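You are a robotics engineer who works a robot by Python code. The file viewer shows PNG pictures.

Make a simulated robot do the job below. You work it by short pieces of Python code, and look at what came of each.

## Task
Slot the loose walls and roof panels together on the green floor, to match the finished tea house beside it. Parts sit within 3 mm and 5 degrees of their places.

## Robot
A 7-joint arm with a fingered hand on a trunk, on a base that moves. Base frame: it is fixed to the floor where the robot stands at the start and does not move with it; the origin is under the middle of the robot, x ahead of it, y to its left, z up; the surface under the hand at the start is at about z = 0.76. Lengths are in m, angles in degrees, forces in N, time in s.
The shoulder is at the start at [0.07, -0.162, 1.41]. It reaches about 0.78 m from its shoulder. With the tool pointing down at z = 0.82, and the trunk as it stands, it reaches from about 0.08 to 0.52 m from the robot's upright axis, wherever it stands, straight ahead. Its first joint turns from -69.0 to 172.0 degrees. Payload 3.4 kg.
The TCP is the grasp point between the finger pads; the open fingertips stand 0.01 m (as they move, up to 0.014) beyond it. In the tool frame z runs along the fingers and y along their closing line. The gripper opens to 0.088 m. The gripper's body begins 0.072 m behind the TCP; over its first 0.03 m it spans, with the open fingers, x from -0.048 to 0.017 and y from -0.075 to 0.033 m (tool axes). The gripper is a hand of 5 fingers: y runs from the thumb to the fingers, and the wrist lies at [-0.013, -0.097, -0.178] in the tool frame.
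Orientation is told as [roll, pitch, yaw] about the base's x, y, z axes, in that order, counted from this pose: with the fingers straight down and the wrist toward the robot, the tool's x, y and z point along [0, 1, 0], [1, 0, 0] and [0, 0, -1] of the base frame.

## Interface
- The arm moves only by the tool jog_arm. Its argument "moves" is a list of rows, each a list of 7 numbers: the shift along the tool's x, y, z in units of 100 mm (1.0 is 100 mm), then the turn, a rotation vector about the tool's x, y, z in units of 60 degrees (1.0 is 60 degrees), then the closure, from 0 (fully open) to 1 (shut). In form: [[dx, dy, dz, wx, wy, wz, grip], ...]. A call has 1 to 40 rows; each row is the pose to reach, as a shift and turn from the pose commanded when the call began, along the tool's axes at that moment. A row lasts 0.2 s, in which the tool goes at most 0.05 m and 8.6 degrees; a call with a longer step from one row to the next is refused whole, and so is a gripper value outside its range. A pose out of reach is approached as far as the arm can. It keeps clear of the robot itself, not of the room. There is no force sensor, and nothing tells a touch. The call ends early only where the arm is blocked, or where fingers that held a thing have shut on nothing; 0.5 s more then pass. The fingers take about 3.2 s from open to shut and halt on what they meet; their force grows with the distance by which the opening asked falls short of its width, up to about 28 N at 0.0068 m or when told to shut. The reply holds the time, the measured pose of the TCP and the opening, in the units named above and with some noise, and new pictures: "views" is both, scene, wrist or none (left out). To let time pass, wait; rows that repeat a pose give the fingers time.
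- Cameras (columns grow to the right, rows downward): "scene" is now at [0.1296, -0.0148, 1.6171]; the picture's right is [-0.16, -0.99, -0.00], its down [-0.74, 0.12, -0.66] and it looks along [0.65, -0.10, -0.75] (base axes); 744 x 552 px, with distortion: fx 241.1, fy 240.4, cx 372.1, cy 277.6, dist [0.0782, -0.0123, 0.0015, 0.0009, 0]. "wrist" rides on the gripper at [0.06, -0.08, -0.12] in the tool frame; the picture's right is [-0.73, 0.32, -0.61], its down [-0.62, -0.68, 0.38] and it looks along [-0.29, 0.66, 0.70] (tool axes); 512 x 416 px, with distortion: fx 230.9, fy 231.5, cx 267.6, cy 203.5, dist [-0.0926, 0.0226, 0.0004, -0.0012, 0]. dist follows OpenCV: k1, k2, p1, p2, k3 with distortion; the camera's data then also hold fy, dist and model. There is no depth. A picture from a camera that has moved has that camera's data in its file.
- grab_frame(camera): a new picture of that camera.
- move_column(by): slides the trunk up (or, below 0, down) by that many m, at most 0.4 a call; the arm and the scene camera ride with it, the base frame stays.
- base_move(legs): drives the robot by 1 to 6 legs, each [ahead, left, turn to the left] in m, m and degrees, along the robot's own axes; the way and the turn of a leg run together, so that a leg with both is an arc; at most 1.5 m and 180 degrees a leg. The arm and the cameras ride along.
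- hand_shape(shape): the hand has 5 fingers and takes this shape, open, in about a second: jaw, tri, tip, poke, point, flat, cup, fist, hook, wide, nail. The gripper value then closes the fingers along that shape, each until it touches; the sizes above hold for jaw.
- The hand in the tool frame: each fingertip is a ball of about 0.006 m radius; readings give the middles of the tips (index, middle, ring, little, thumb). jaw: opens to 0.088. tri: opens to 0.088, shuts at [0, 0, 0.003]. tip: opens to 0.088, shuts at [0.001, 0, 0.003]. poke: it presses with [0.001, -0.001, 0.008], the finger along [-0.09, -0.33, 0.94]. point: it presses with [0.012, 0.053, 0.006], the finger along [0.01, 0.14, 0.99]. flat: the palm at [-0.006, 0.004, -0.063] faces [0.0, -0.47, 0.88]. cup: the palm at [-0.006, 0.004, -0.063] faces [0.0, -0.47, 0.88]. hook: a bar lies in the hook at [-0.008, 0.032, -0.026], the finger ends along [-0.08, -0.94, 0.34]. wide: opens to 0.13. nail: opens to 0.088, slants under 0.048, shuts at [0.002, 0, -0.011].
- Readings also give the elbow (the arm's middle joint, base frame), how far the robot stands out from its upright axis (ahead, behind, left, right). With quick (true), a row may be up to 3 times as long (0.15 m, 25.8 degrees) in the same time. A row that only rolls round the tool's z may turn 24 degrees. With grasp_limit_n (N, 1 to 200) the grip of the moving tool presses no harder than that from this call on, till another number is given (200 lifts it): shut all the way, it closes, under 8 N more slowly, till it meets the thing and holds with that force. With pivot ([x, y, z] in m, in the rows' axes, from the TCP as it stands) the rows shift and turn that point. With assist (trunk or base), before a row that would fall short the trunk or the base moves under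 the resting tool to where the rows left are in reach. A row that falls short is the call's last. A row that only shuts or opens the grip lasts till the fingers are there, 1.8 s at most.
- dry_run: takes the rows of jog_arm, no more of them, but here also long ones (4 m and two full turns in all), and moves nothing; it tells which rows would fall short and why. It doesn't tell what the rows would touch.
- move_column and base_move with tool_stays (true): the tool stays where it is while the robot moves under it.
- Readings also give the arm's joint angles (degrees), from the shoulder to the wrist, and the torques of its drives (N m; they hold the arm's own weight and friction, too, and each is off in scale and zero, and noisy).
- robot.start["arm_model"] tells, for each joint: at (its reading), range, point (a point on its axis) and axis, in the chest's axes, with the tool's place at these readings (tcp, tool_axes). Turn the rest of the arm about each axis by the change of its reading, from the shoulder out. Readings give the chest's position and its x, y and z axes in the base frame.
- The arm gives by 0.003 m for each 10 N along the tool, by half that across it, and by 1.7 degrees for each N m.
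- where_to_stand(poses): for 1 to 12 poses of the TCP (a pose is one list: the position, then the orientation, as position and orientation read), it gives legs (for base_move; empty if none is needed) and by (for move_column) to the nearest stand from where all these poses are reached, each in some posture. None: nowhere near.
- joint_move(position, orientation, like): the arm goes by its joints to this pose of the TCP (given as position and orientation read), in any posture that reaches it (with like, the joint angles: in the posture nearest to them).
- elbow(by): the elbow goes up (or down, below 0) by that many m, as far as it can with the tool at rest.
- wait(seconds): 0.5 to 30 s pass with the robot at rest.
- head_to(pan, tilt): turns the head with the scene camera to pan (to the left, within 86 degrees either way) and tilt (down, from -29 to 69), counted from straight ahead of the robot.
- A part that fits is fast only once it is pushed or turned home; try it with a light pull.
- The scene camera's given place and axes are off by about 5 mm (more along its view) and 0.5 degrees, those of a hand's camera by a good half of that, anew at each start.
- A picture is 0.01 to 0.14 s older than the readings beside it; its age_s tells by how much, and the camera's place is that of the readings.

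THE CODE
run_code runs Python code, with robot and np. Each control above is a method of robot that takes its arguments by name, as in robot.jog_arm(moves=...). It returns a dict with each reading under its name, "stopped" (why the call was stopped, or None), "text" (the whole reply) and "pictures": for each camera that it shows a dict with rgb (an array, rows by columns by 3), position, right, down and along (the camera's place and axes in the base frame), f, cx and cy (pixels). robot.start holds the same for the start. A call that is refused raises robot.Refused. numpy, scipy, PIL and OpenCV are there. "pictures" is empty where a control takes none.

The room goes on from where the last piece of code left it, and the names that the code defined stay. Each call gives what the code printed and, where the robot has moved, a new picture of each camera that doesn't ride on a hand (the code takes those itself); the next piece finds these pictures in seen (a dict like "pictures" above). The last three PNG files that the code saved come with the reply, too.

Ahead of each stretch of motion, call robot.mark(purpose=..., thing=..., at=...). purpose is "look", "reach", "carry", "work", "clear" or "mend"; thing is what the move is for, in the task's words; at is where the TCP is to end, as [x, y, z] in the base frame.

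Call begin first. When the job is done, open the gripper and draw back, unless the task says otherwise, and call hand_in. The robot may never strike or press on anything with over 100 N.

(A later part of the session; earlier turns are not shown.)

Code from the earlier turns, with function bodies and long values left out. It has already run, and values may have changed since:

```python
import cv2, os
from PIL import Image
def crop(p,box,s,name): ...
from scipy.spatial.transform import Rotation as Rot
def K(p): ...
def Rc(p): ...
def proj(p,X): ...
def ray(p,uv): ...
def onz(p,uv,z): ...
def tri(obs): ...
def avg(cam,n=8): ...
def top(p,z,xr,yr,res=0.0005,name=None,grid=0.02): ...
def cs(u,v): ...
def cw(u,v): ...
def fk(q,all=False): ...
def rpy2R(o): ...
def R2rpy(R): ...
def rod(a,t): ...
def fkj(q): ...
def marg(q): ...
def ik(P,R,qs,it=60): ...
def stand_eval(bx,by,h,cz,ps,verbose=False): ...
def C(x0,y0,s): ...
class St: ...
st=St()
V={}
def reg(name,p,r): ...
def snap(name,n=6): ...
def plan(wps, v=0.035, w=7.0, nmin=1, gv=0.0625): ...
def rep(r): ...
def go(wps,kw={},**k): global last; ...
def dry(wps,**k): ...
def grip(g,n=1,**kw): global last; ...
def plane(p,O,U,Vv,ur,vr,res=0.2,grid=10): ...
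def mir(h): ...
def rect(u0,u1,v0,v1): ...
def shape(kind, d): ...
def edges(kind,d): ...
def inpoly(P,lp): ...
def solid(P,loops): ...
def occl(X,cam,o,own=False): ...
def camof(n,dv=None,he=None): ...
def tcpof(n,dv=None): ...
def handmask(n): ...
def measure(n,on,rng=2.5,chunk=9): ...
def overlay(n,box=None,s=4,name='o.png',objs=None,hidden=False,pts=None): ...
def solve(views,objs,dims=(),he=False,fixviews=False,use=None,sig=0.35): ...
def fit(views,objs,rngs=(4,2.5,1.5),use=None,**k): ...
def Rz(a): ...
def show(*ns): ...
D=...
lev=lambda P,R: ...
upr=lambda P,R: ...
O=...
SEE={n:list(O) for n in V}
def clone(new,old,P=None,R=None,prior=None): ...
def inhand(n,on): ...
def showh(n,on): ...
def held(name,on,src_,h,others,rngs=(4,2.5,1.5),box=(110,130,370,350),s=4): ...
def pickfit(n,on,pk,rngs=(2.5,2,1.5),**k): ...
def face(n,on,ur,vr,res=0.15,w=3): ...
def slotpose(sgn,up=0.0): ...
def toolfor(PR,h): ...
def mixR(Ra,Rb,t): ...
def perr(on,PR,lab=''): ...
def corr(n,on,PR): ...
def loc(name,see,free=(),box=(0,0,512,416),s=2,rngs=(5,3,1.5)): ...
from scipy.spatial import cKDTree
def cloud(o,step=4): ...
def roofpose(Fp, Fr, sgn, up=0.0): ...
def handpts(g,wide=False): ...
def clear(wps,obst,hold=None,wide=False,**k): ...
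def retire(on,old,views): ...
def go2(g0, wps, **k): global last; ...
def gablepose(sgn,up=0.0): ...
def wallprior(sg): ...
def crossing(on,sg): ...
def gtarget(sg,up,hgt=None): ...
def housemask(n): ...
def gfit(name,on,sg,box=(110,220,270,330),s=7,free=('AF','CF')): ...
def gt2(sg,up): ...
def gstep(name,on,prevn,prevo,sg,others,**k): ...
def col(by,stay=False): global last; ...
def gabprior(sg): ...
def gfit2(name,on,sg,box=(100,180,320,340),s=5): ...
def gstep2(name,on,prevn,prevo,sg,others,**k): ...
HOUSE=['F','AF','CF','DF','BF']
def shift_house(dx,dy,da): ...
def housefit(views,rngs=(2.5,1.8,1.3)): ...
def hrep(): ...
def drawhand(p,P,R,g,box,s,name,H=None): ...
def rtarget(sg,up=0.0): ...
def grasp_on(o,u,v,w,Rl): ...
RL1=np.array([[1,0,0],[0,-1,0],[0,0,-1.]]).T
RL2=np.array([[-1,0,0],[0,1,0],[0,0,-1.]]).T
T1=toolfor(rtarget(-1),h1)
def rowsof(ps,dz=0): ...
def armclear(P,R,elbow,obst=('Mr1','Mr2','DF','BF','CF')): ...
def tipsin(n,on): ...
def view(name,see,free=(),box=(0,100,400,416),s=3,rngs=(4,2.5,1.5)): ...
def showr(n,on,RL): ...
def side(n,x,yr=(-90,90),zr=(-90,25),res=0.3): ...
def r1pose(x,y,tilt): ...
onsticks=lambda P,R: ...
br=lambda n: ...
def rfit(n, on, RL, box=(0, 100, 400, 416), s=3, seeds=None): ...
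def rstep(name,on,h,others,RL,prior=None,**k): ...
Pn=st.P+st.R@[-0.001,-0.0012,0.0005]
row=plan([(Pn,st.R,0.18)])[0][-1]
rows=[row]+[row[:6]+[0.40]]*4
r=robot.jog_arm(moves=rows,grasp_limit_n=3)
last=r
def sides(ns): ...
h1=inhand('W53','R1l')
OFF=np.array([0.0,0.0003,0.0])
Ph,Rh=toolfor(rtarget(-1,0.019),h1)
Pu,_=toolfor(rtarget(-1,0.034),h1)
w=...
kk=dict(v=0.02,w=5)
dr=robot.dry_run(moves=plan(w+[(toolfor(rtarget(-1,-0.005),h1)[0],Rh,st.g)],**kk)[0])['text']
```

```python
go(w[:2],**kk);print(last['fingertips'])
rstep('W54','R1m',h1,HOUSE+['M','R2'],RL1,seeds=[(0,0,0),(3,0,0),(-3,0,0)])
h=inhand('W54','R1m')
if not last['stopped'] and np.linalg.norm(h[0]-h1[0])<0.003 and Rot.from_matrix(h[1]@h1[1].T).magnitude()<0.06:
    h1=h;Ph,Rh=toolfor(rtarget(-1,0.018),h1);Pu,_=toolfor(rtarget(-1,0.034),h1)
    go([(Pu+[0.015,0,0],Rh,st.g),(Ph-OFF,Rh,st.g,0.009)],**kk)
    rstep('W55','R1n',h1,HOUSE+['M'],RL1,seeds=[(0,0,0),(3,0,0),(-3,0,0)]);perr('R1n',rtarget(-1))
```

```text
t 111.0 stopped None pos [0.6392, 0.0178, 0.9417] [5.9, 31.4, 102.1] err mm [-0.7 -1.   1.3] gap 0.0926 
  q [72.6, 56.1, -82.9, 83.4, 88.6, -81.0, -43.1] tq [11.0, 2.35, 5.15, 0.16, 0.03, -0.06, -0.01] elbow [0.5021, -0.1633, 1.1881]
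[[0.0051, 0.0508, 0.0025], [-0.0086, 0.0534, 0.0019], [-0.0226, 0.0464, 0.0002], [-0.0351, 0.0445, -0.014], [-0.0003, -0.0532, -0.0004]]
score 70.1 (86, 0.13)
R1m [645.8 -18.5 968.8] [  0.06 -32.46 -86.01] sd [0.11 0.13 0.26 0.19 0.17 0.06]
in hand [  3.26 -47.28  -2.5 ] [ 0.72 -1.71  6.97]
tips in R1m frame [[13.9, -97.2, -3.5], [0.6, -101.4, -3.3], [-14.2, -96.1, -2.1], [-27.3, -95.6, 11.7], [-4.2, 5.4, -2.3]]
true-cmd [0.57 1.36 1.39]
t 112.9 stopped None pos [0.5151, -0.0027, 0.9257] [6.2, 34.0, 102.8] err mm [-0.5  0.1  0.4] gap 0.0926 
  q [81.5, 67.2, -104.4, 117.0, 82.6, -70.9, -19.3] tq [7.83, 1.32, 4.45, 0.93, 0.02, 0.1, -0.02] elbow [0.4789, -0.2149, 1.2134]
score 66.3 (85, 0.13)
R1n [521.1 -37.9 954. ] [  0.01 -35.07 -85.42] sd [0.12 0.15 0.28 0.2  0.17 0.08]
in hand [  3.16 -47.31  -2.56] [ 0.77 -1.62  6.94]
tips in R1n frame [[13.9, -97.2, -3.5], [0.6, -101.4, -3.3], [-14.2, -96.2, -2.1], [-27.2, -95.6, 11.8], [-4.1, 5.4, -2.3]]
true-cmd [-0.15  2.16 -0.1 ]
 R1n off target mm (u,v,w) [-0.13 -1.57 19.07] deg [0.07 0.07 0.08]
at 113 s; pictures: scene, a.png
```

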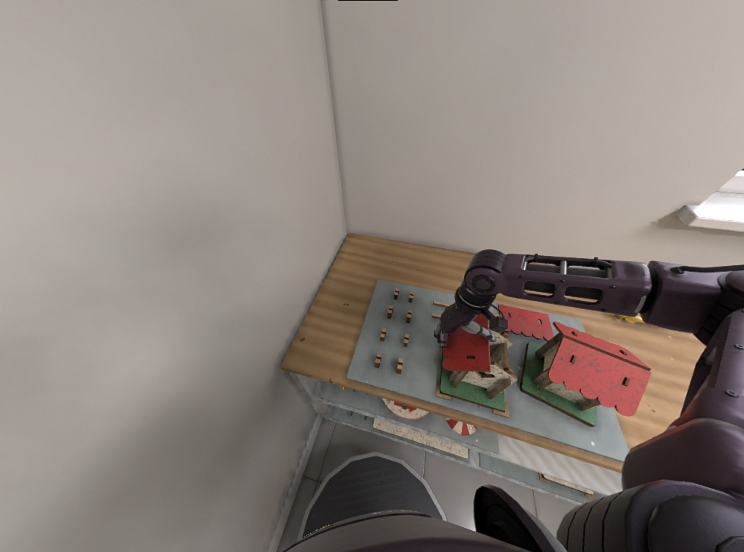

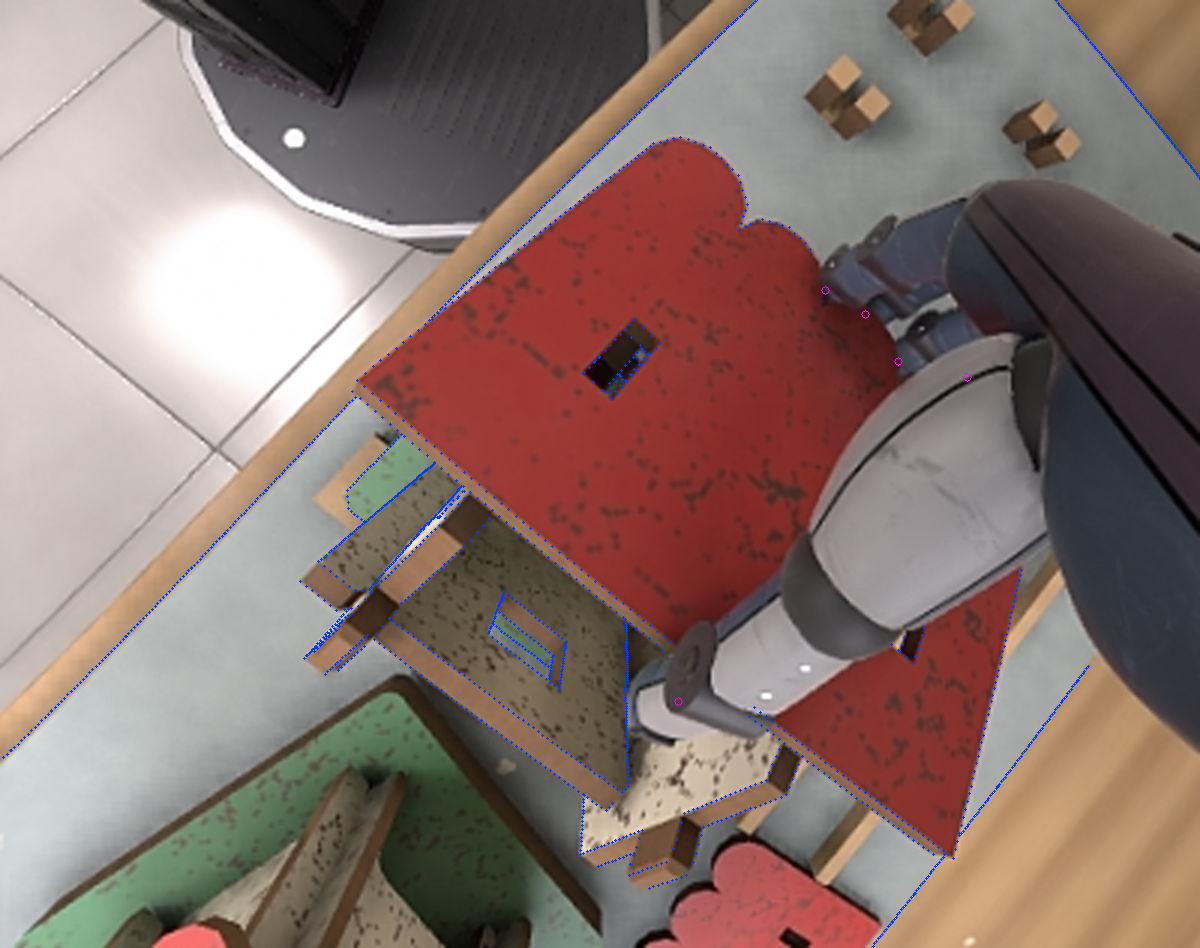

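```python
for n in['W54','W55']: V[n]['sg']=[2]*3+[0.15]*3
s=fit(['W37','W38','W54','W55'],HOUSE+['R1m','R1n','R1'],rngs=(1.5,1.2),dims=['tr','rm','rb','rs','cr','Wr','gm','gb','gh']);print({k:v for k,v in s.items() if k[0] in('W54','W55')})
print({k:round(float(D[k]),2) for k in['tr','rm','rb','rs','cr','Wr','Lr','gm','gb','gh','Hp','He','Wg']},np.degrees(np.arctan((D['Hp']-D['He'])/D['Wg'])))
hrep();print(V['W55']['dv']);perr('R1n',rtarget(-1));showr('W55','R1n',RL1)
def tabs(on,sg):
    for g in('BF','DF'):
        e=np.array([sg*D['Wg'],D['He']]);pk=np.array([0,D['Hp']]);a_=(e-pk)/np.linalg.norm(e-pk);n=np.array([-a_[1],a_[0]])*sg;m=pk+a_*D['gm']+n*D['gh']
        X=O[g]['P']+O[g]['R']@np.r_[m,0]/1000;x=(X-O[on]['P'])@O[on]['R']*1000
        print(g,'tab top - hole mouth (u,v,w)',(x-[np.sign(x[0])*D['cr'],-D['rm'],-D['tr']/2]).round(2))
tabs('R1n',-1)
overlay('W54',None,2,'a.png');Image.fromarray(face('W12','D',(-50,-10),(120,155),0.06)).save('b.png')
```

```text
{('W54', 'R1m'): (86, 0.04), ('W54', 'F'): (16, 0.11), ('W54', 'AF'): (34, 0.06), ('W54', 'CF'): (36, 0.07), ('W54', 'DF'): (41, 0.1), ('W54', 'BF'): (37, 0.07), ('W54', 'M'): (22, 0.15), ('W54', 'R2'): (42, 0.08), ('W55', 'R1n'): (84, 0.05), ('W55', 'F'): (5, 0.07), ('W55', 'CF'): (52, 0.07), ('W55', 'DF'): (21, 0.09), ('W55', 'BF'): (23, 0.1), ('W55', 'M'): (22, 0.05)}
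{'tr': 6.07, 'rm': 35.61, 'rb': 8.4, 'rs': 3.63, 'cr': 42.16, 'Wr': 97.6, 'Lr': 70.3, 'gm': 36.08, 'gb': 8.25, 'gh': 10.1, 'Hp': 155.48, 'He': 114.78, 'Wg': 58.17} 34.978623748419395
 AF off target mm (u,v,w) [ 0.2  -0.04 -0.34] deg [ 0.17 -0.34 -0.  ]
 CF off target mm (u,v,w) [-0.26 -0.1  -0.02] deg [ 0.04 -0.47  0.01]
 DF off target mm (u,v,w) [ 0.11  0.43 -0.16] deg [-0.04 -0.05 -0.03]
 BF off target mm (u,v,w) [-0.28  0.43 -0.48] deg [ 0.23 -0.47 -0.02]
[ 0.1792  2.0539 -0.234   0.0596  0.1374  0.0352]
 R1n off target mm (u,v,w) [-0.17 -1.58 18.82] deg [-0.09  0.27  0.08]
in hand [  3.19 -47.16  -2.07] [ 0.62 -1.79  6.98]
BF tab top - hole mouth (u,v,w) [ 0.12  1.81 -8.17]
DF tab top - hole mouth (u,v,w) [ 0.26  1.92 -8.56]
at 113 s; pictures: a.png, b.png
```

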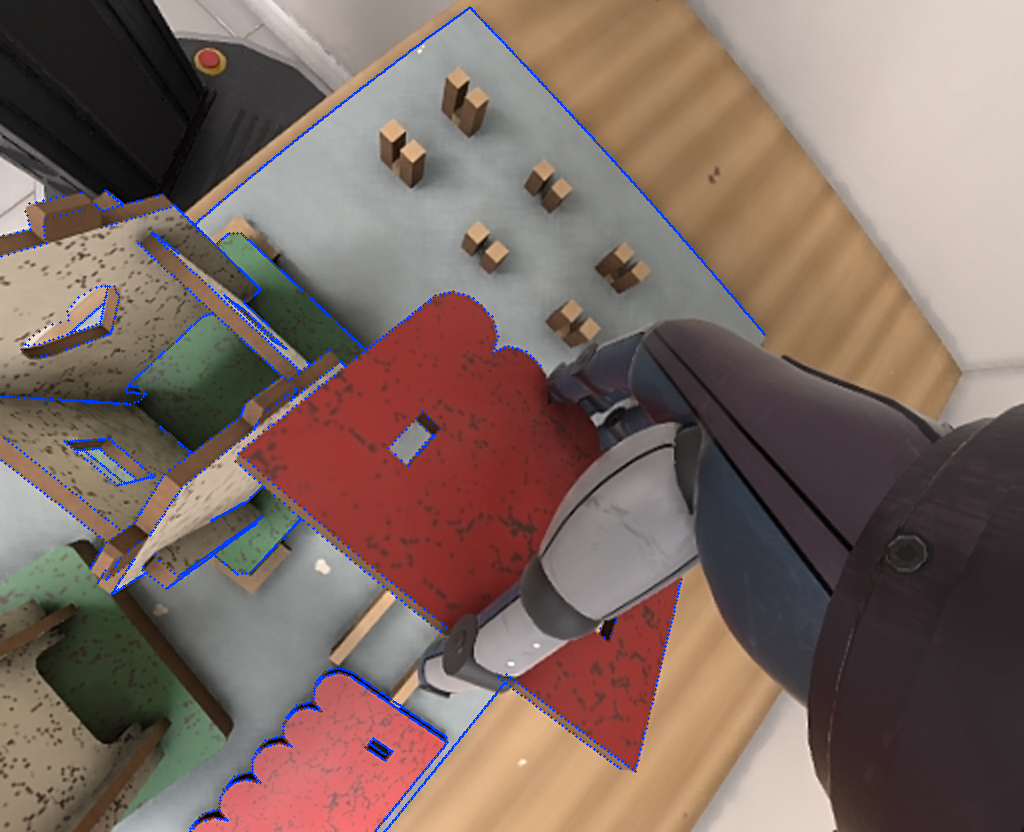

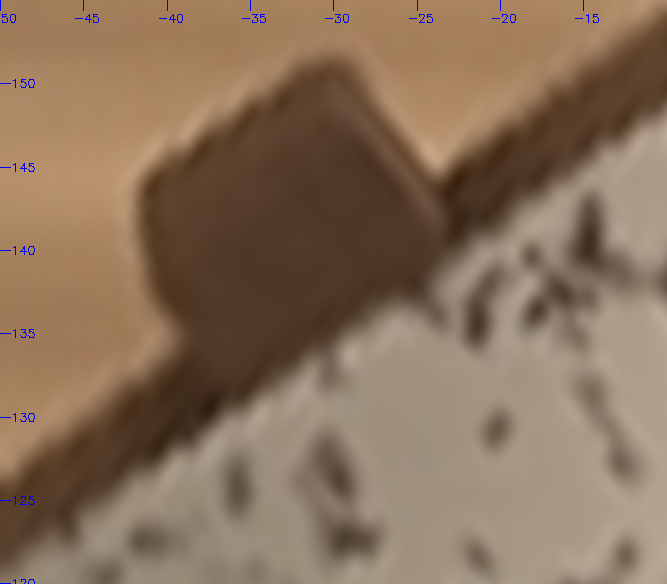

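```python
RT=rtarget(-1)[1]
robot.mark(purpose='work',thing='first roof panel',at=(st.P+RT@[0,0.0018,-0.0185]).tolist())
go([(st.P+RT@np.array([0.2,1.85,-6.3])/1000,st.R,st.g)],v=0.003)
def rstep2(name,on,h,RL,sg,others=None,box=(0,100,400,416)):
    others=others or HOUSE+['M']
    snap(name);V[name]['sg']=[2]*3+[0.15]*3;V[name]['mask']=housemask(name);SEE[name]=[on]+others
    pv=V[rstep2.prev];V[name]['dv']=np.r_[(st.P+(tcpof(rstep2.prev)[0]-pv['cmdP'])-V[name]['tcpP'])*500+pv['dv'][:3]*0.5,pv['dv'][3:]]
    P,R=tcpof(name);clone(on,'R1',P+R@h[0],R@h[1]);fit([name],[],rngs=(2.5,1.5),use=others);P,R=tcpof(name);clone(on,'R1',P+R@h[0],R@h[1])
    rfit(name,on,RL,box=box,seeds=[(0,0,0),(3,0,0),(-3,0,0),(0,3,0)]);perr(on,rtarget(sg));tabs(on,sg);rstep2.prev=name
rstep2.prev='W55'
rstep2('W56','R1o',inhand('W55','R1n'),RL1,-1)
```

```text
t 113.8 stopped None pos [0.5143, -0.0076, 0.9207] [6.4, 34.0, 102.9] err mm [-1.5  0.3 -0.5] gap 0.0926 
  q [81.0, 68.0, -104.6, 117.0, 82.1, -70.4, -19.9] tq [7.74, 1.49, 4.32, 0.72, 0.03, 0.11, -0.01] elbow [0.4772, -0.2191, 1.2122]
score 77.4 (86, 0.05)
R1o [520.1 -43.6 949.9] [  0.17 -34.91 -85.46] sd [0.11 0.15 0.27 0.2  0.16 0.08]
in hand [  3.23 -47.14  -2.01] [ 0.59 -1.85  7.  ]
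tips in R1o frame [[13.9, -97.0, -3.2], [0.6, -101.3, -3.1], [-14.2, -96.0, -1.9], [-27.3, -95.5, 11.9], [-4.2, 5.6, -1.8]]
true-cmd [-1.27  1.82  0.37]
 R1o off target mm (u,v,w) [ 1.01  0.58 12.55] deg [-0.09  0.25  0.11]
BF tab top - hole mouth (u,v,w) [-1.11 -0.39 -1.92]
DF tab top - hole mouth (u,v,w) [-0.97 -0.22 -2.28]
at 114 s; pictures: scene, a.png
```

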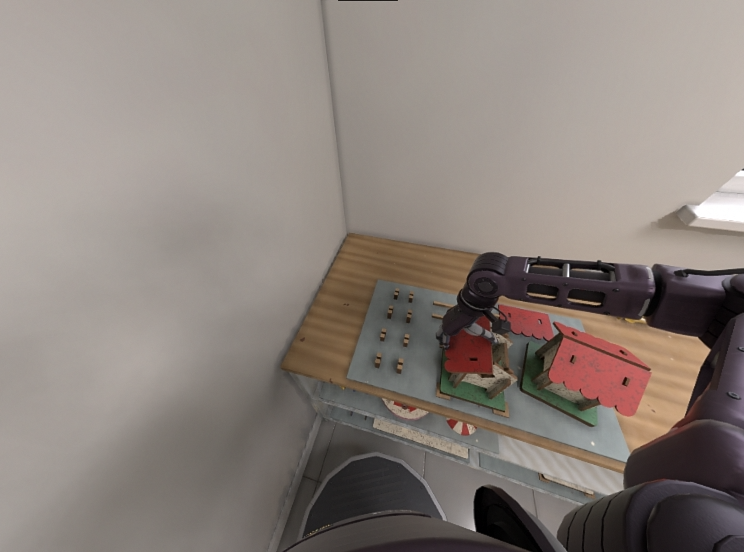

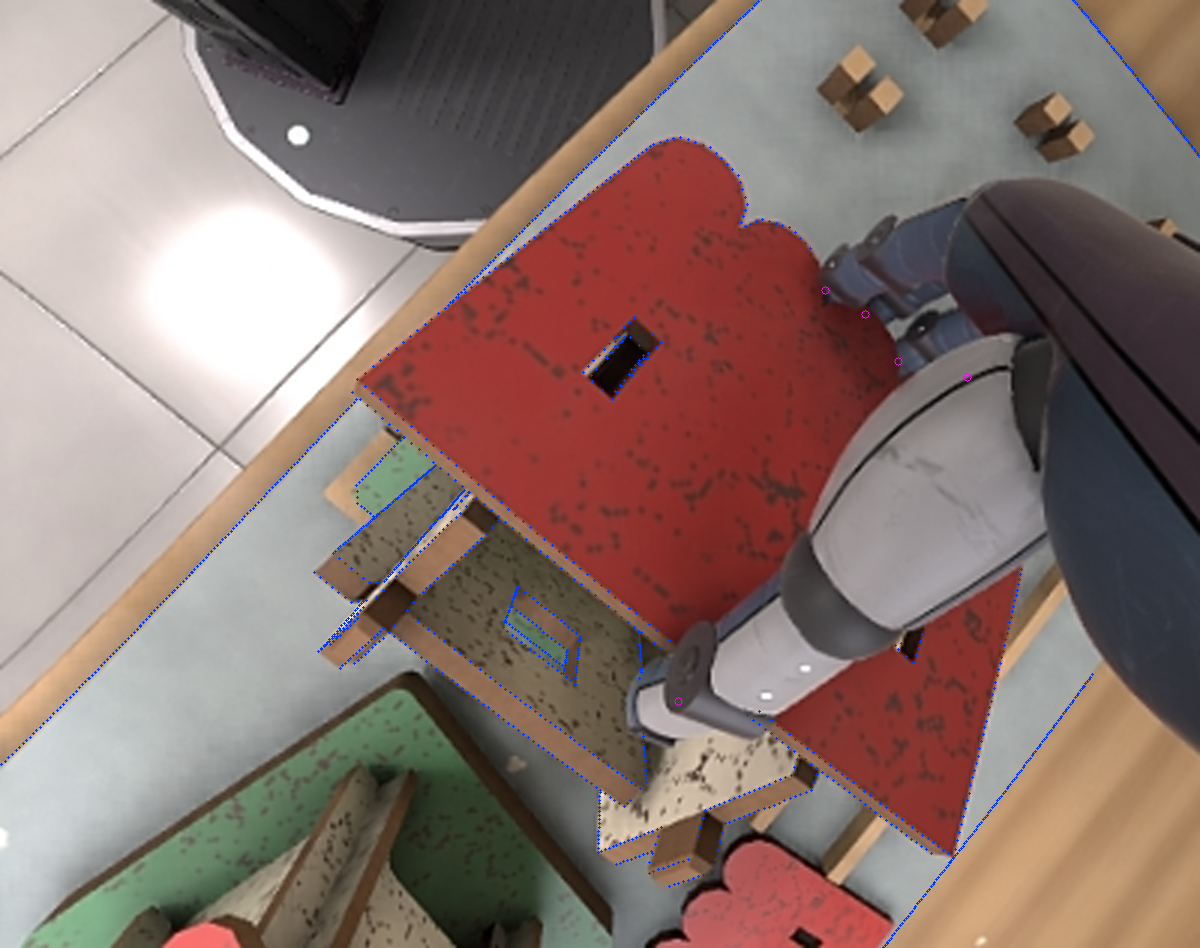

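```python
go([(st.P+RT@np.array([-1.0,-0.2,-1.0])/1000,st.R,st.g,0.0012),(st.P+RT@np.array([-1.0,-0.2,-6.5])/1000,st.R,st.g,0.0025)])
rstep2('W57','R1p',inhand('W56','R1o'),RL1,-1);print(last['fingertips'])
```

```text
t 115.0 stopped None pos [0.5159, -0.0112, 0.9158] [6.4, 34.0, 102.9] err mm [-1.2  0.2  0. ] gap 0.0926 
  q [80.3, 68.3, -104.8, 116.4, 81.7, -69.6, -20.7] tq [8.44, 1.65, 4.6, 1.06, 0.08, -0.03, 0.03] elbow [0.4781, -0.2228, 1.2105]
score 78.5 (85, 0.04)
R1p [521.5 -47.1 944.8] [  0.71 -34.97 -85.41] sd [0.11 0.15 0.27 0.2  0.16 0.08]
in hand [  3.09 -47.17  -2.12] [ 0.67 -2.33  6.93]
tips in R1p frame [[14.0, -97.0, -3.1], [0.7, -101.3, -3.1], [-14.1, -96.0, -2.0], [-27.3, -95.5, 11.6], [-4.0, 5.6, -1.9]]
true-cmd [-1.24  1.7   0.59]
 R1p off target mm (u,v,w) [-0.13  0.6   6.28] deg [-0.03  0.81  0.15]
BF tab top - hole mouth (u,v,w) [-0.03 -0.45  4.81]
DF tab top - hole mouth (u,v,w) [ 0.11 -0.23  3.62]
[[0.0051, 0.0508, 0.0025], [-0.0086, 0.0534, 0.0019], [-0.0226, 0.0464, 0.0002], [-0.0351, 0.0445, -0.014], [-0.0003, -0.0532, -0.0004]]
at 115 s; pictures: scene, a.png
```

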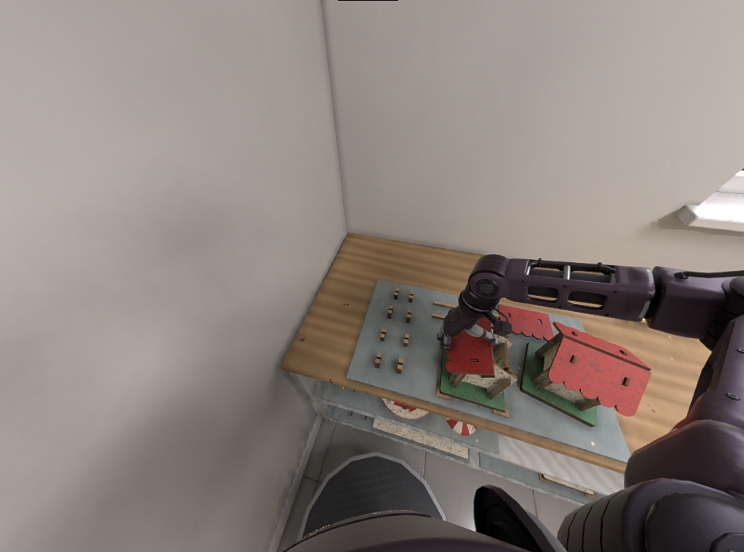

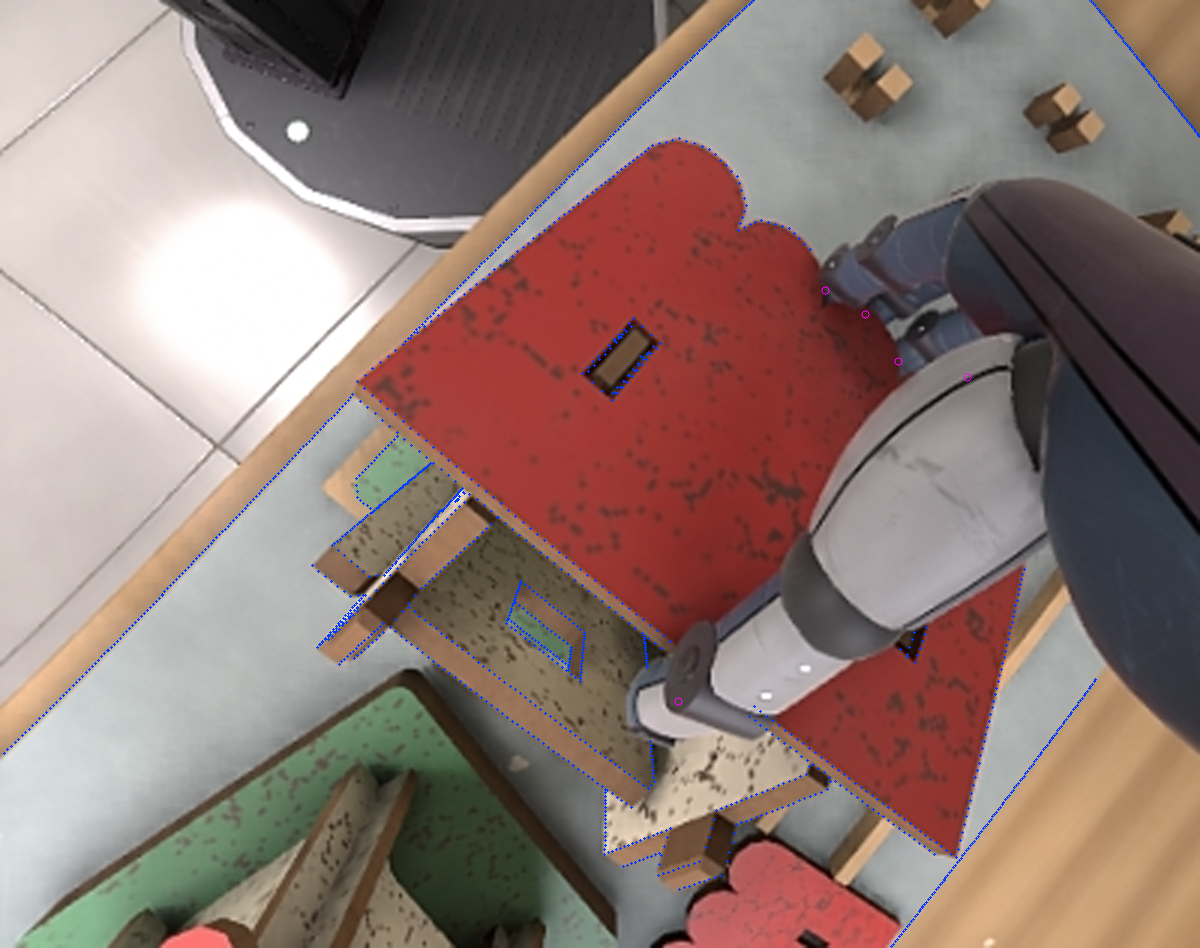

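```python
go([(st.P+RT@np.array([0,-0.2,-7.3])/1000,st.R,st.g)],v=0.0025)
rstep2('W58','R1q',inhand('W57','R1p'),RL1,-1);print(last['fingertips'])
```

```text
t 115.9 stopped None pos [0.5173, -0.014, 0.9109] [6.3, 34.0, 102.9] err mm [-0.1  1.4  1.2] gap 0.0926 
  q [79.5, 68.6, -105.0, 115.8, 81.3, -68.9, -21.5] tq [7.09, 2.22, 3.87, 0.8, -0.05, -0.12, -0.03] elbow [0.4723, -0.2238, 1.2128]
score 69.6 (77, 0.05)
R1q [522.3 -50.4 939.7] [  0.12 -35.18 -85.63] sd [0.13 0.15 0.31 0.22 0.21 0.09]
in hand [  3.19 -47.07  -2.59] [ 0.79 -1.55  7.  ]
tips in R1q frame [[13.3, -97.1, -2.2], [0.6, -101.2, -3.2], [-14.1, -95.9, -2.0], [-27.2, -95.4, 11.8], [-4.1, 5.6, -2.4]]
true-cmd [-0.51  2.09  1.25]
 R1q off target mm (u,v,w) [-0.69  0.44  0.23] deg [ 0.18  0.09 -0.03]
BF tab top - hole mouth (u,v,w) [ 0.64 -0.13 10.46]
DF tab top - hole mouth (u,v,w) [ 0.78 -0.18 10.33]
[[0.0045, 0.0509, 0.0012], [-0.0086, 0.0534, 0.0019], [-0.0226, 0.0464, 0.0002], [-0.0351, 0.0445, -0.014], [-0.0003, -0.0532, -0.0004]]
at 116 s; pictures: scene, a.png
```

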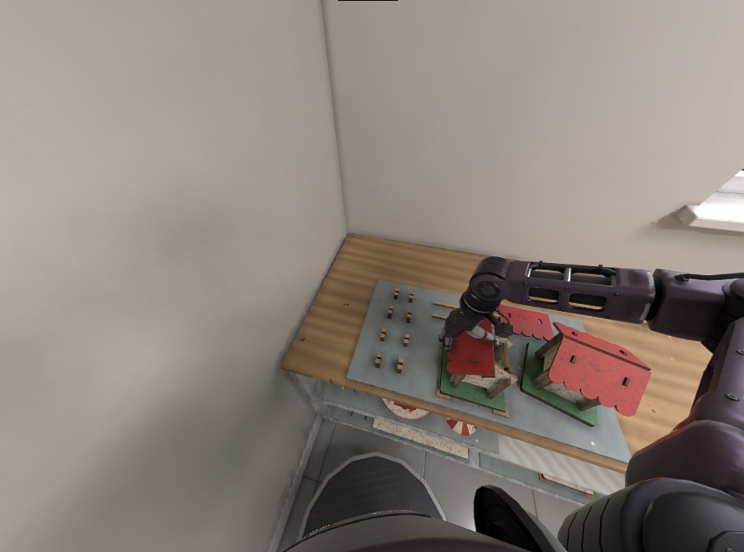

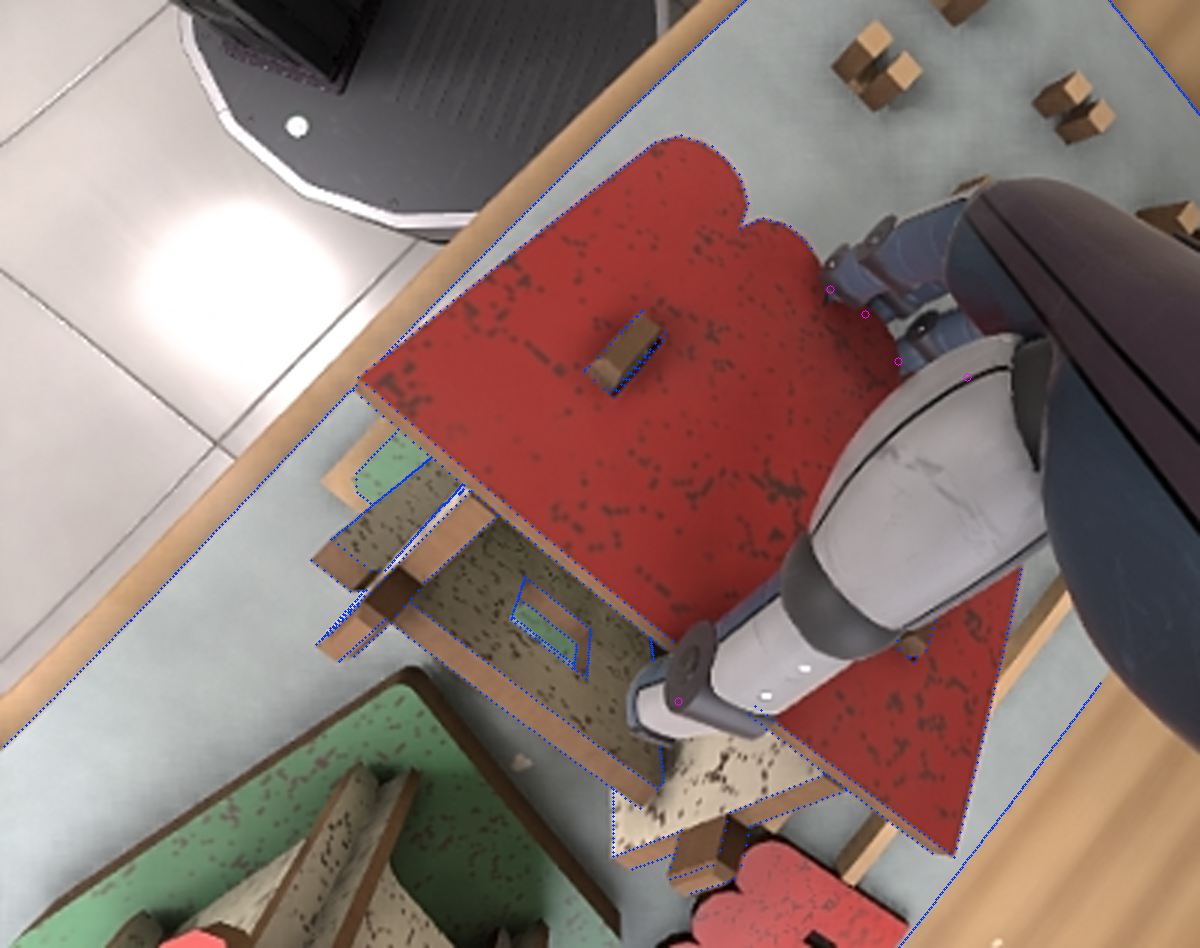

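```python
clone('R1F','R1q')
xs,ys=np.meshgrid(np.arange(0.812,0.875,0.001),np.arange(-0.19,-0.085,0.001));sc=[]
for z in np.arange(0.750,0.768,0.001):
    ims=[]
    for n in['W1','W18','W54','W0']:
        uv=proj(camof(n),np.stack([xs,ys,np.full_like(xs,z)],-1)).astype(np.float32);g=cv2.remap(V[n]['rgb'][...,2].astype(np.float32),uv[...,0],uv[...,1],cv2.INTER_CUBIC);g=cv2.GaussianBlur(g,(0,0),1.5)-cv2.GaussianBlur(g,(0,0),5);ims.append((g/g.std()).ravel())
    sc.append((round(z,3),round(np.corrcoef(ims).mean(),3)))
print(sc)
o=O['R2'];TH=np.array([0,-0.061,-0.004])
def thumbpose(T,rpy): R=rpy2R(rpy);return np.array(T)-R@TH,R
T0=o['P']+o['R']@np.array([-14,-108,0])/1000;T0[2]=0.7765;vd=o['R'][:,1]*[1,1,0]
S_=thumbpose(T0,[-22,0,-18]);Mid=thumbpose(T0+vd*0.04,[-13,0,-14]);En=thumbpose(T0+vd*0.074,[-2,4,-12])
for p in(S_,Mid,En): print(p[0],'wrist',p[0]+p[1]@[-0.013,-0.097,-0.178])
G2=grasp_on(o,-12,-47,1,Rz(-2)@RL2);h2=(G2[1].T@(o['P']-G2[0]),G2[1].T@o['R']);T2=toolfor(rtarget(1),h2);T2u=toolfor(rtarget(1,0.035),h2);print(T2[0],R2rpy(T2[1]),T2[0]+T2[1]@[-0.013,-0.097,-0.178])
def handclear(P,R,g,obst):
    H=handpts(g,True);return [(n,round(1000*(cKDTree(cloud(O[n])).query(H[:,:3]@R.T+P)[0]-H[:,3]).min())) for n in obst]
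for p in(S_,Mid,En,T2): print(handclear(*p,0.14,['Mr1','Mr2','R1F','DF']))
for dz in[0.03,0.05,0.07,0.09]:
    ps=[(st.P+RT[:,2]*0.04-[0,0,dz],st.R),(S_[0]+[0,0.02,0.10],S_[1]),S_,Mid,En,(En[0]-[0,0,0.004],En[1]),(En[0]+[-0.02,0,0.2],En[1]),T2u,T2]
    print(dz,robot.dry_run(moves=rowsof(ps,dz))['text'].split('\n')[0])
```

```text
[(np.float64(0.75), np.float64(0.384)), (np.float64(0.751), np.float64(0.414)), (np.float64(0.752), np.float64(0.45)), (np.float64(0.753), np.float64(0.491)), (np.float64(0.754), np.float64(0.536)), (np.float64(0.755), np.float64(0.582)), (np.float64(0.756), np.float64(0.619)), (np.float64(0.757), np.float64(0.641)), (np.float64(0.758), np.float64(0.646)), (np.float64(0.759), np.float64(0.632)), (np.float64(0.76), np.float64(0.604)), (np.float64(0.761), np.float64(0.566)), (np.float64(0.762), np.float64(0.523)), (np.float64(0.763), np.float64(0.48)), (np.float64(0.764), np.float64(0.441)), (np.float64(0.765), np.float64(0.407)), (np.float64(0.766), np.float64(0.377)), (np.float64(0.767), np.float64(0.351)), (np.float64(0.768), np.float64(0.326))]
[ 0.7344 -0.2047  0.7728] wrist [ 0.6591 -0.1227  0.9427]
[ 0.7757 -0.1964  0.7726] wrist [ 0.6882 -0.1463  0.949 ]
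[ 0.8098 -0.1904  0.7683] wrist [ 0.7259 -0.1795  0.9529]
[ 0.513  -0.0943  0.9131] [  1.3999 -34.9756  91.9679] [ 0.5366 -0.2749  1.0031]
[('Mr1', 48), ('Mr2', 10), ('R1F', 56), ('DF', 52)]
[('Mr1', 59), ('Mr2', 24), ('R1F', 94), ('DF', 89)]
[('Mr1', 88), ('Mr2', 42), ('R1F', 144), ('DF', 135)]
[('Mr1', 13), ('Mr2', 28), ('R1F', 1), ('DF', 12)]
0.03 would fall short: row 5, 6 (row 5: the arm is stretched; short by 0.008 m and 3.0 degrees; another posture of the arm reaches the last pose; with assist the robot looks for a place from which the rows are in reach)
0.05 every row is in reach
0.07 every row is in reach
0.09 every row is in reach
at 116 s; pictures: scene
```

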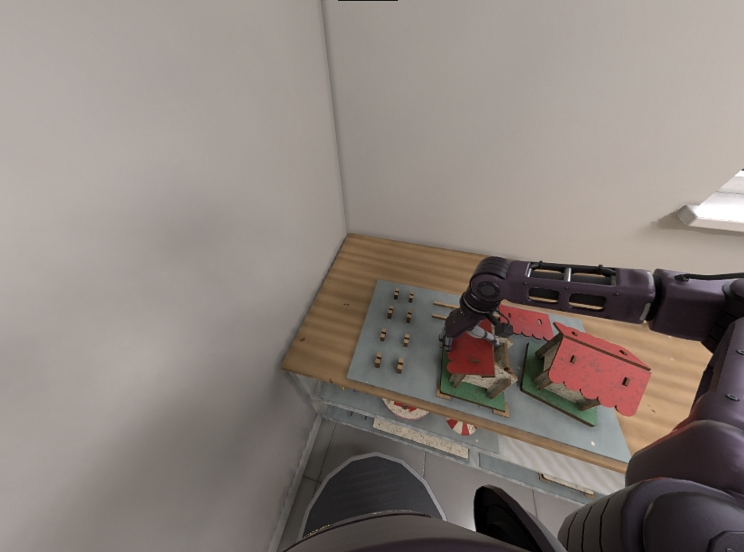

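```python
DZ=0.06;OFF=np.array([0,0.0005,0.0])
Hov=S_[0]-S_[1][:,2]*0.04
w=[(st.P+RT[:,2]*0.04,st.R,0.14,0.016),([0.66,-0.06,0.985],mixR(st.R,S_[1],0.5),0.14),(Hov+[0,0.01,DZ+0.035],mixR(st.R,S_[1],0.93),0.14),(Hov+[0,0,DZ],S_[1],0.14)]
OB_=['R1F','DF','BF','AF','CF','Mr1','Mr2','R2']
g_=st.g;st.g=0.14;clear(w,OB_,wide=True);clear(w+[(Hov,S_[1],0.14),(S_[0],S_[1],0.14,0.015)],OB_,wide=True)
dr=robot.dry_run(moves=plan(w+[(p[0]+[0,0,DZ],p[1],0.14) for p in(S_,Mid,En)])[0])['text'];print(dr);st.g=g_
```

```text
clearance hand/part: 6R1F 12R1F 22R1F 26R1F 26R1F 24R1F 22R1F 20R1F 20R1F 24R1F 43R1F 67R1F 75R1F 80R1F 84R1F 89R1F 90Mr2 81Mr2 70Mr2 59Mr2 48Mr2 37Mr2 28Mr2 26Mr2 30Mr2
clearance hand/part: 6R1F 12R1F 22R1F 26R1F 26R1F 24R1F 22R1F 20R1F 21R1F 22R1F 40R1F 64R1F 74R1F 79R1F 84R1F 89R1F 90Mr2 80Mr2 67Mr2 54Mr2 41Mr2 29Mr2 28Mr2 33Mr2 29Mr2 19Mr2 13R2 6R2 0R2 -3R2
every row is in reach
fingertips at the last pose, as now bent (base frame): [[0.86, -0.196, 0.824], [0.859, -0.21, 0.823], [0.85, -0.222, 0.826], [0.846, -0.234, 0.841], [0.758, -0.179, 0.832]]
at 116 s; pictures: scene
```

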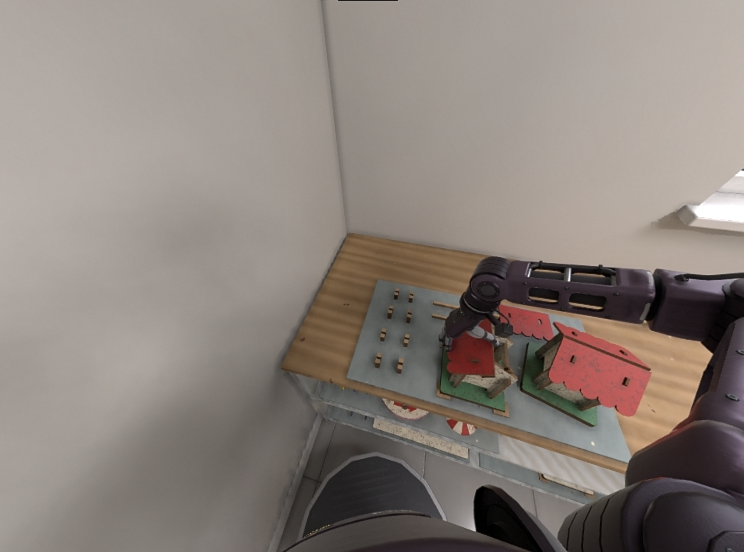

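```python
robot.mark(purpose='clear',thing='first roof panel',at=(st.P+RT[:,2]*0.04).tolist())
grip(0.14)
rstep2('W59','R1F',inhand('W58','R1q'),RL1,-1)
if last['finger_gap']>0.103:
    robot.mark(purpose='reach',thing='second roof panel',at=S_[0].tolist())
    go(w)
    print('forearm clearance at hover',armclear(Hov,S_[1],np.array(last['elbow'])-[0,0,DZ],('Mr1','Mr2','R1F')),'at start',armclear(S_[0],S_[1],np.array(last['elbow'])-[0,0,DZ+0.015],('Mr1','Mr2','R1F')))
    view('W60',['M','R2'],box=(0,0,512,416),s=2)
```

```text
t 117.2 stopped None pos [0.5177, -0.0151, 0.9095] [6.3, 34.0, 102.9] err mm [ 0.3  0.3 -0.2] gap 0.1112 
  q [79.4, 68.6, -105.0, 115.6, 81.3, -68.8, -21.7] tq [7.64, 0.92, 4.32, 0.8, 0.07, 0.06, 0.04] elbow [0.4723, -0.2238, 1.2128]
  tips [[0.005, 0.061, -0.0047], [-0.0094, 0.0629, -0.0038], [-0.0226, 0.0622, -0.0071], [-0.035, 0.055, -0.0205], [0.0001, -0.0616, -0.0056]]
score 69.9 (82, 0.04)
R1F [522.2 -49.8 939.7] [ -0.05 -35.28 -85.5 ] sd [0.11 0.14 0.28 0.2  0.17 0.08]
in hand [  3.78 -46.51  -3.77] [ 0.87 -1.48  6.91]
tips in R1F frame [[14.1, -106.6, 2.8], [0.1, -110.2, 1.5], [-13.2, -111.0, 4.5], [-26.7, -105.2, 17.5], [-5.5, 14.6, 1.5]]
true-cmd [0.03 1.67 0.5 ]
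 R1F off target mm (u,v,w) [-0.59 -0.09  0.56] deg [ 0.28 -0.    0.07]
BF tab top - hole mouth (u,v,w) [ 0.49  0.33 10.12]
DF tab top - hole mouth (u,v,w) [ 0.63  0.44 10.12]
t 123.2 stopped None pos [0.7389, -0.1891, 0.8719] [-21.9, 0.0, -18.0] err mm [-0.2  1.3  2. ] gap 0.1113 
  q [71.0, 66.8, -105.0, 74.7, 41.7, -61.3, 75.3] tq [9.31, 2.89, 4.13, -1.01, -0.41, -0.14, 0.03] elbow [0.4732, -0.22, 1.1861]
forearm clearance at hover (53, 'Mr2') at start (22, 'Mr2')
{('W60', 'M'): (1, 0.32), ('W60', 'R2'): (97, 0.1)}
dv [-0.1  -0.38 -0.28 -0.07  0.06  0.03] true-cmd [-0.27  0.93  1.74]
at 123 s; pictures: scene, a.png
```

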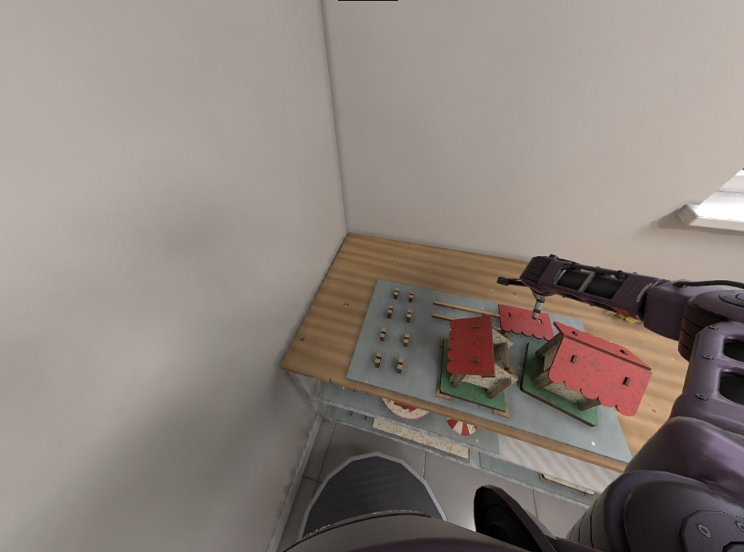

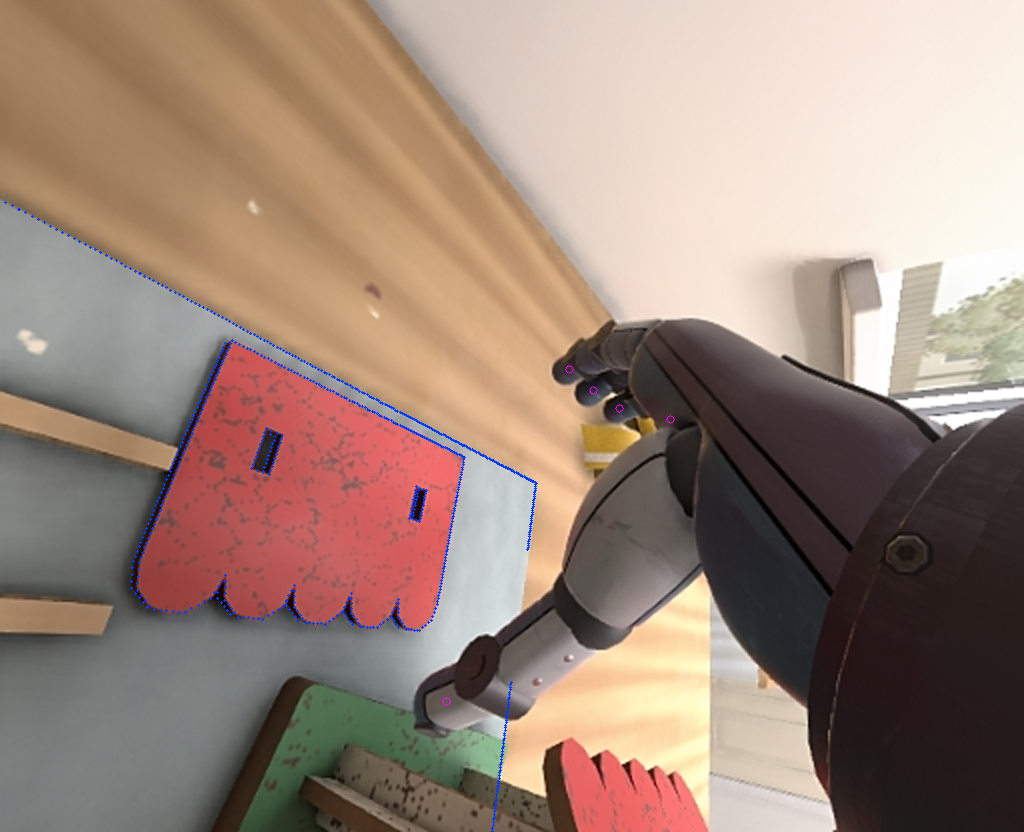

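```python
print('DZ',DZ,'Hov',Hov,'S_',S_,'Mid',Mid,'En',En)
print('T0',T0,'TH',TH,'vd',vd)
print('st',st.P,R2rpy(st.R),st.g)
print('RL2',RL2)
```

```text
DZ 0.06 Hov [ 0.7391 -0.1904  0.8099] S_ (array([ 0.7344, -0.2047,  0.7728]), array([[ 0.2865,  0.9511, -0.1158],
       [ 0.8818, -0.309 , -0.3563],
       [-0.3746,  0.    , -0.9272]])) Mid (array([ 0.7757, -0.1964,  0.7726]), array([[ 0.2357,  0.9703, -0.0544],
       [ 0.9454, -0.2419, -0.2183],
       [-0.225 , -0.    , -0.9744]])) En (array([ 0.8098, -0.1904,  0.7683]), array([[ 0.2054,  0.9758, -0.0754],
       [ 0.9781, -0.2074, -0.0196],
       [-0.0348, -0.0698, -0.997 ]]))
T0 [ 0.6769 -0.1844  0.7765] TH [ 0.    -0.061 -0.004] vd [0.9958 0.0911 0.    ]
st [ 0.7391 -0.1904  0.8699] [-22.   0. -18.] 0.14
RL2 [[-1.  0.  0.]
 [ 0.  1.  0.]
 [ 0.  0. -1.]]
at 123 s; pictures: none, as the robot has not moved
```

```python
from PIL import Image
r1=robot.grab_frame(camera='scene');r2=robot.grab_frame(camera='wrist')
Image.fromarray(r1['pictures']['scene']['rgb']).resize((1488,1104),Image.LANCZOS).save('s.png')
Image.fromarray(r2['pictures']['wrist']['rgb']).resize((1024,832),Image.LANCZOS).save('w.png')
print(last['text'])
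```

```text
time: 123.2
position: [0.7389, -0.1891, 0.8719]
orientation: [-21.9, 0.0, -18.0]
finger_gap: 0.1113
shape: wide
fingertips: [[0.005, 0.061, -0.0047], [-0.0094, 0.0629, -0.0038], [-0.0226, 0.0622, -0.0071], [-0.0359, 0.0583, -0.0238], [0.0001, -0.0616, -0.0056]]
joint angles: [71.0, 66.8, -105.0, 74.7, 41.7, -61.3, 75.3]
joint torques: [9.31, 2.89, 4.13, -1.01, -0.41, -0.14, 0.03]
elbow: [0.4732, -0.22, 1.1861]
joints allow a turn about the tool's z of: [60.0, -80.0]
trunk travel left (down, up): [-0.727, 0.213]
robot x, y, heading: [0.078, 0.0545, 29.6]
stands out: [0.513, 0.261, 0.261, 0.61]
chest position: [0.0809, 0.0559, 1.2397]
chest axes: [[0.8705, 0.4922, -0.0005], [-0.4921, 0.8705, 0.0025], [0.0017, -0.0019, 1.0]]
head pan, tilt: [-9.2, 49.0]
at 123 s; pictures: s.png, w.png
```

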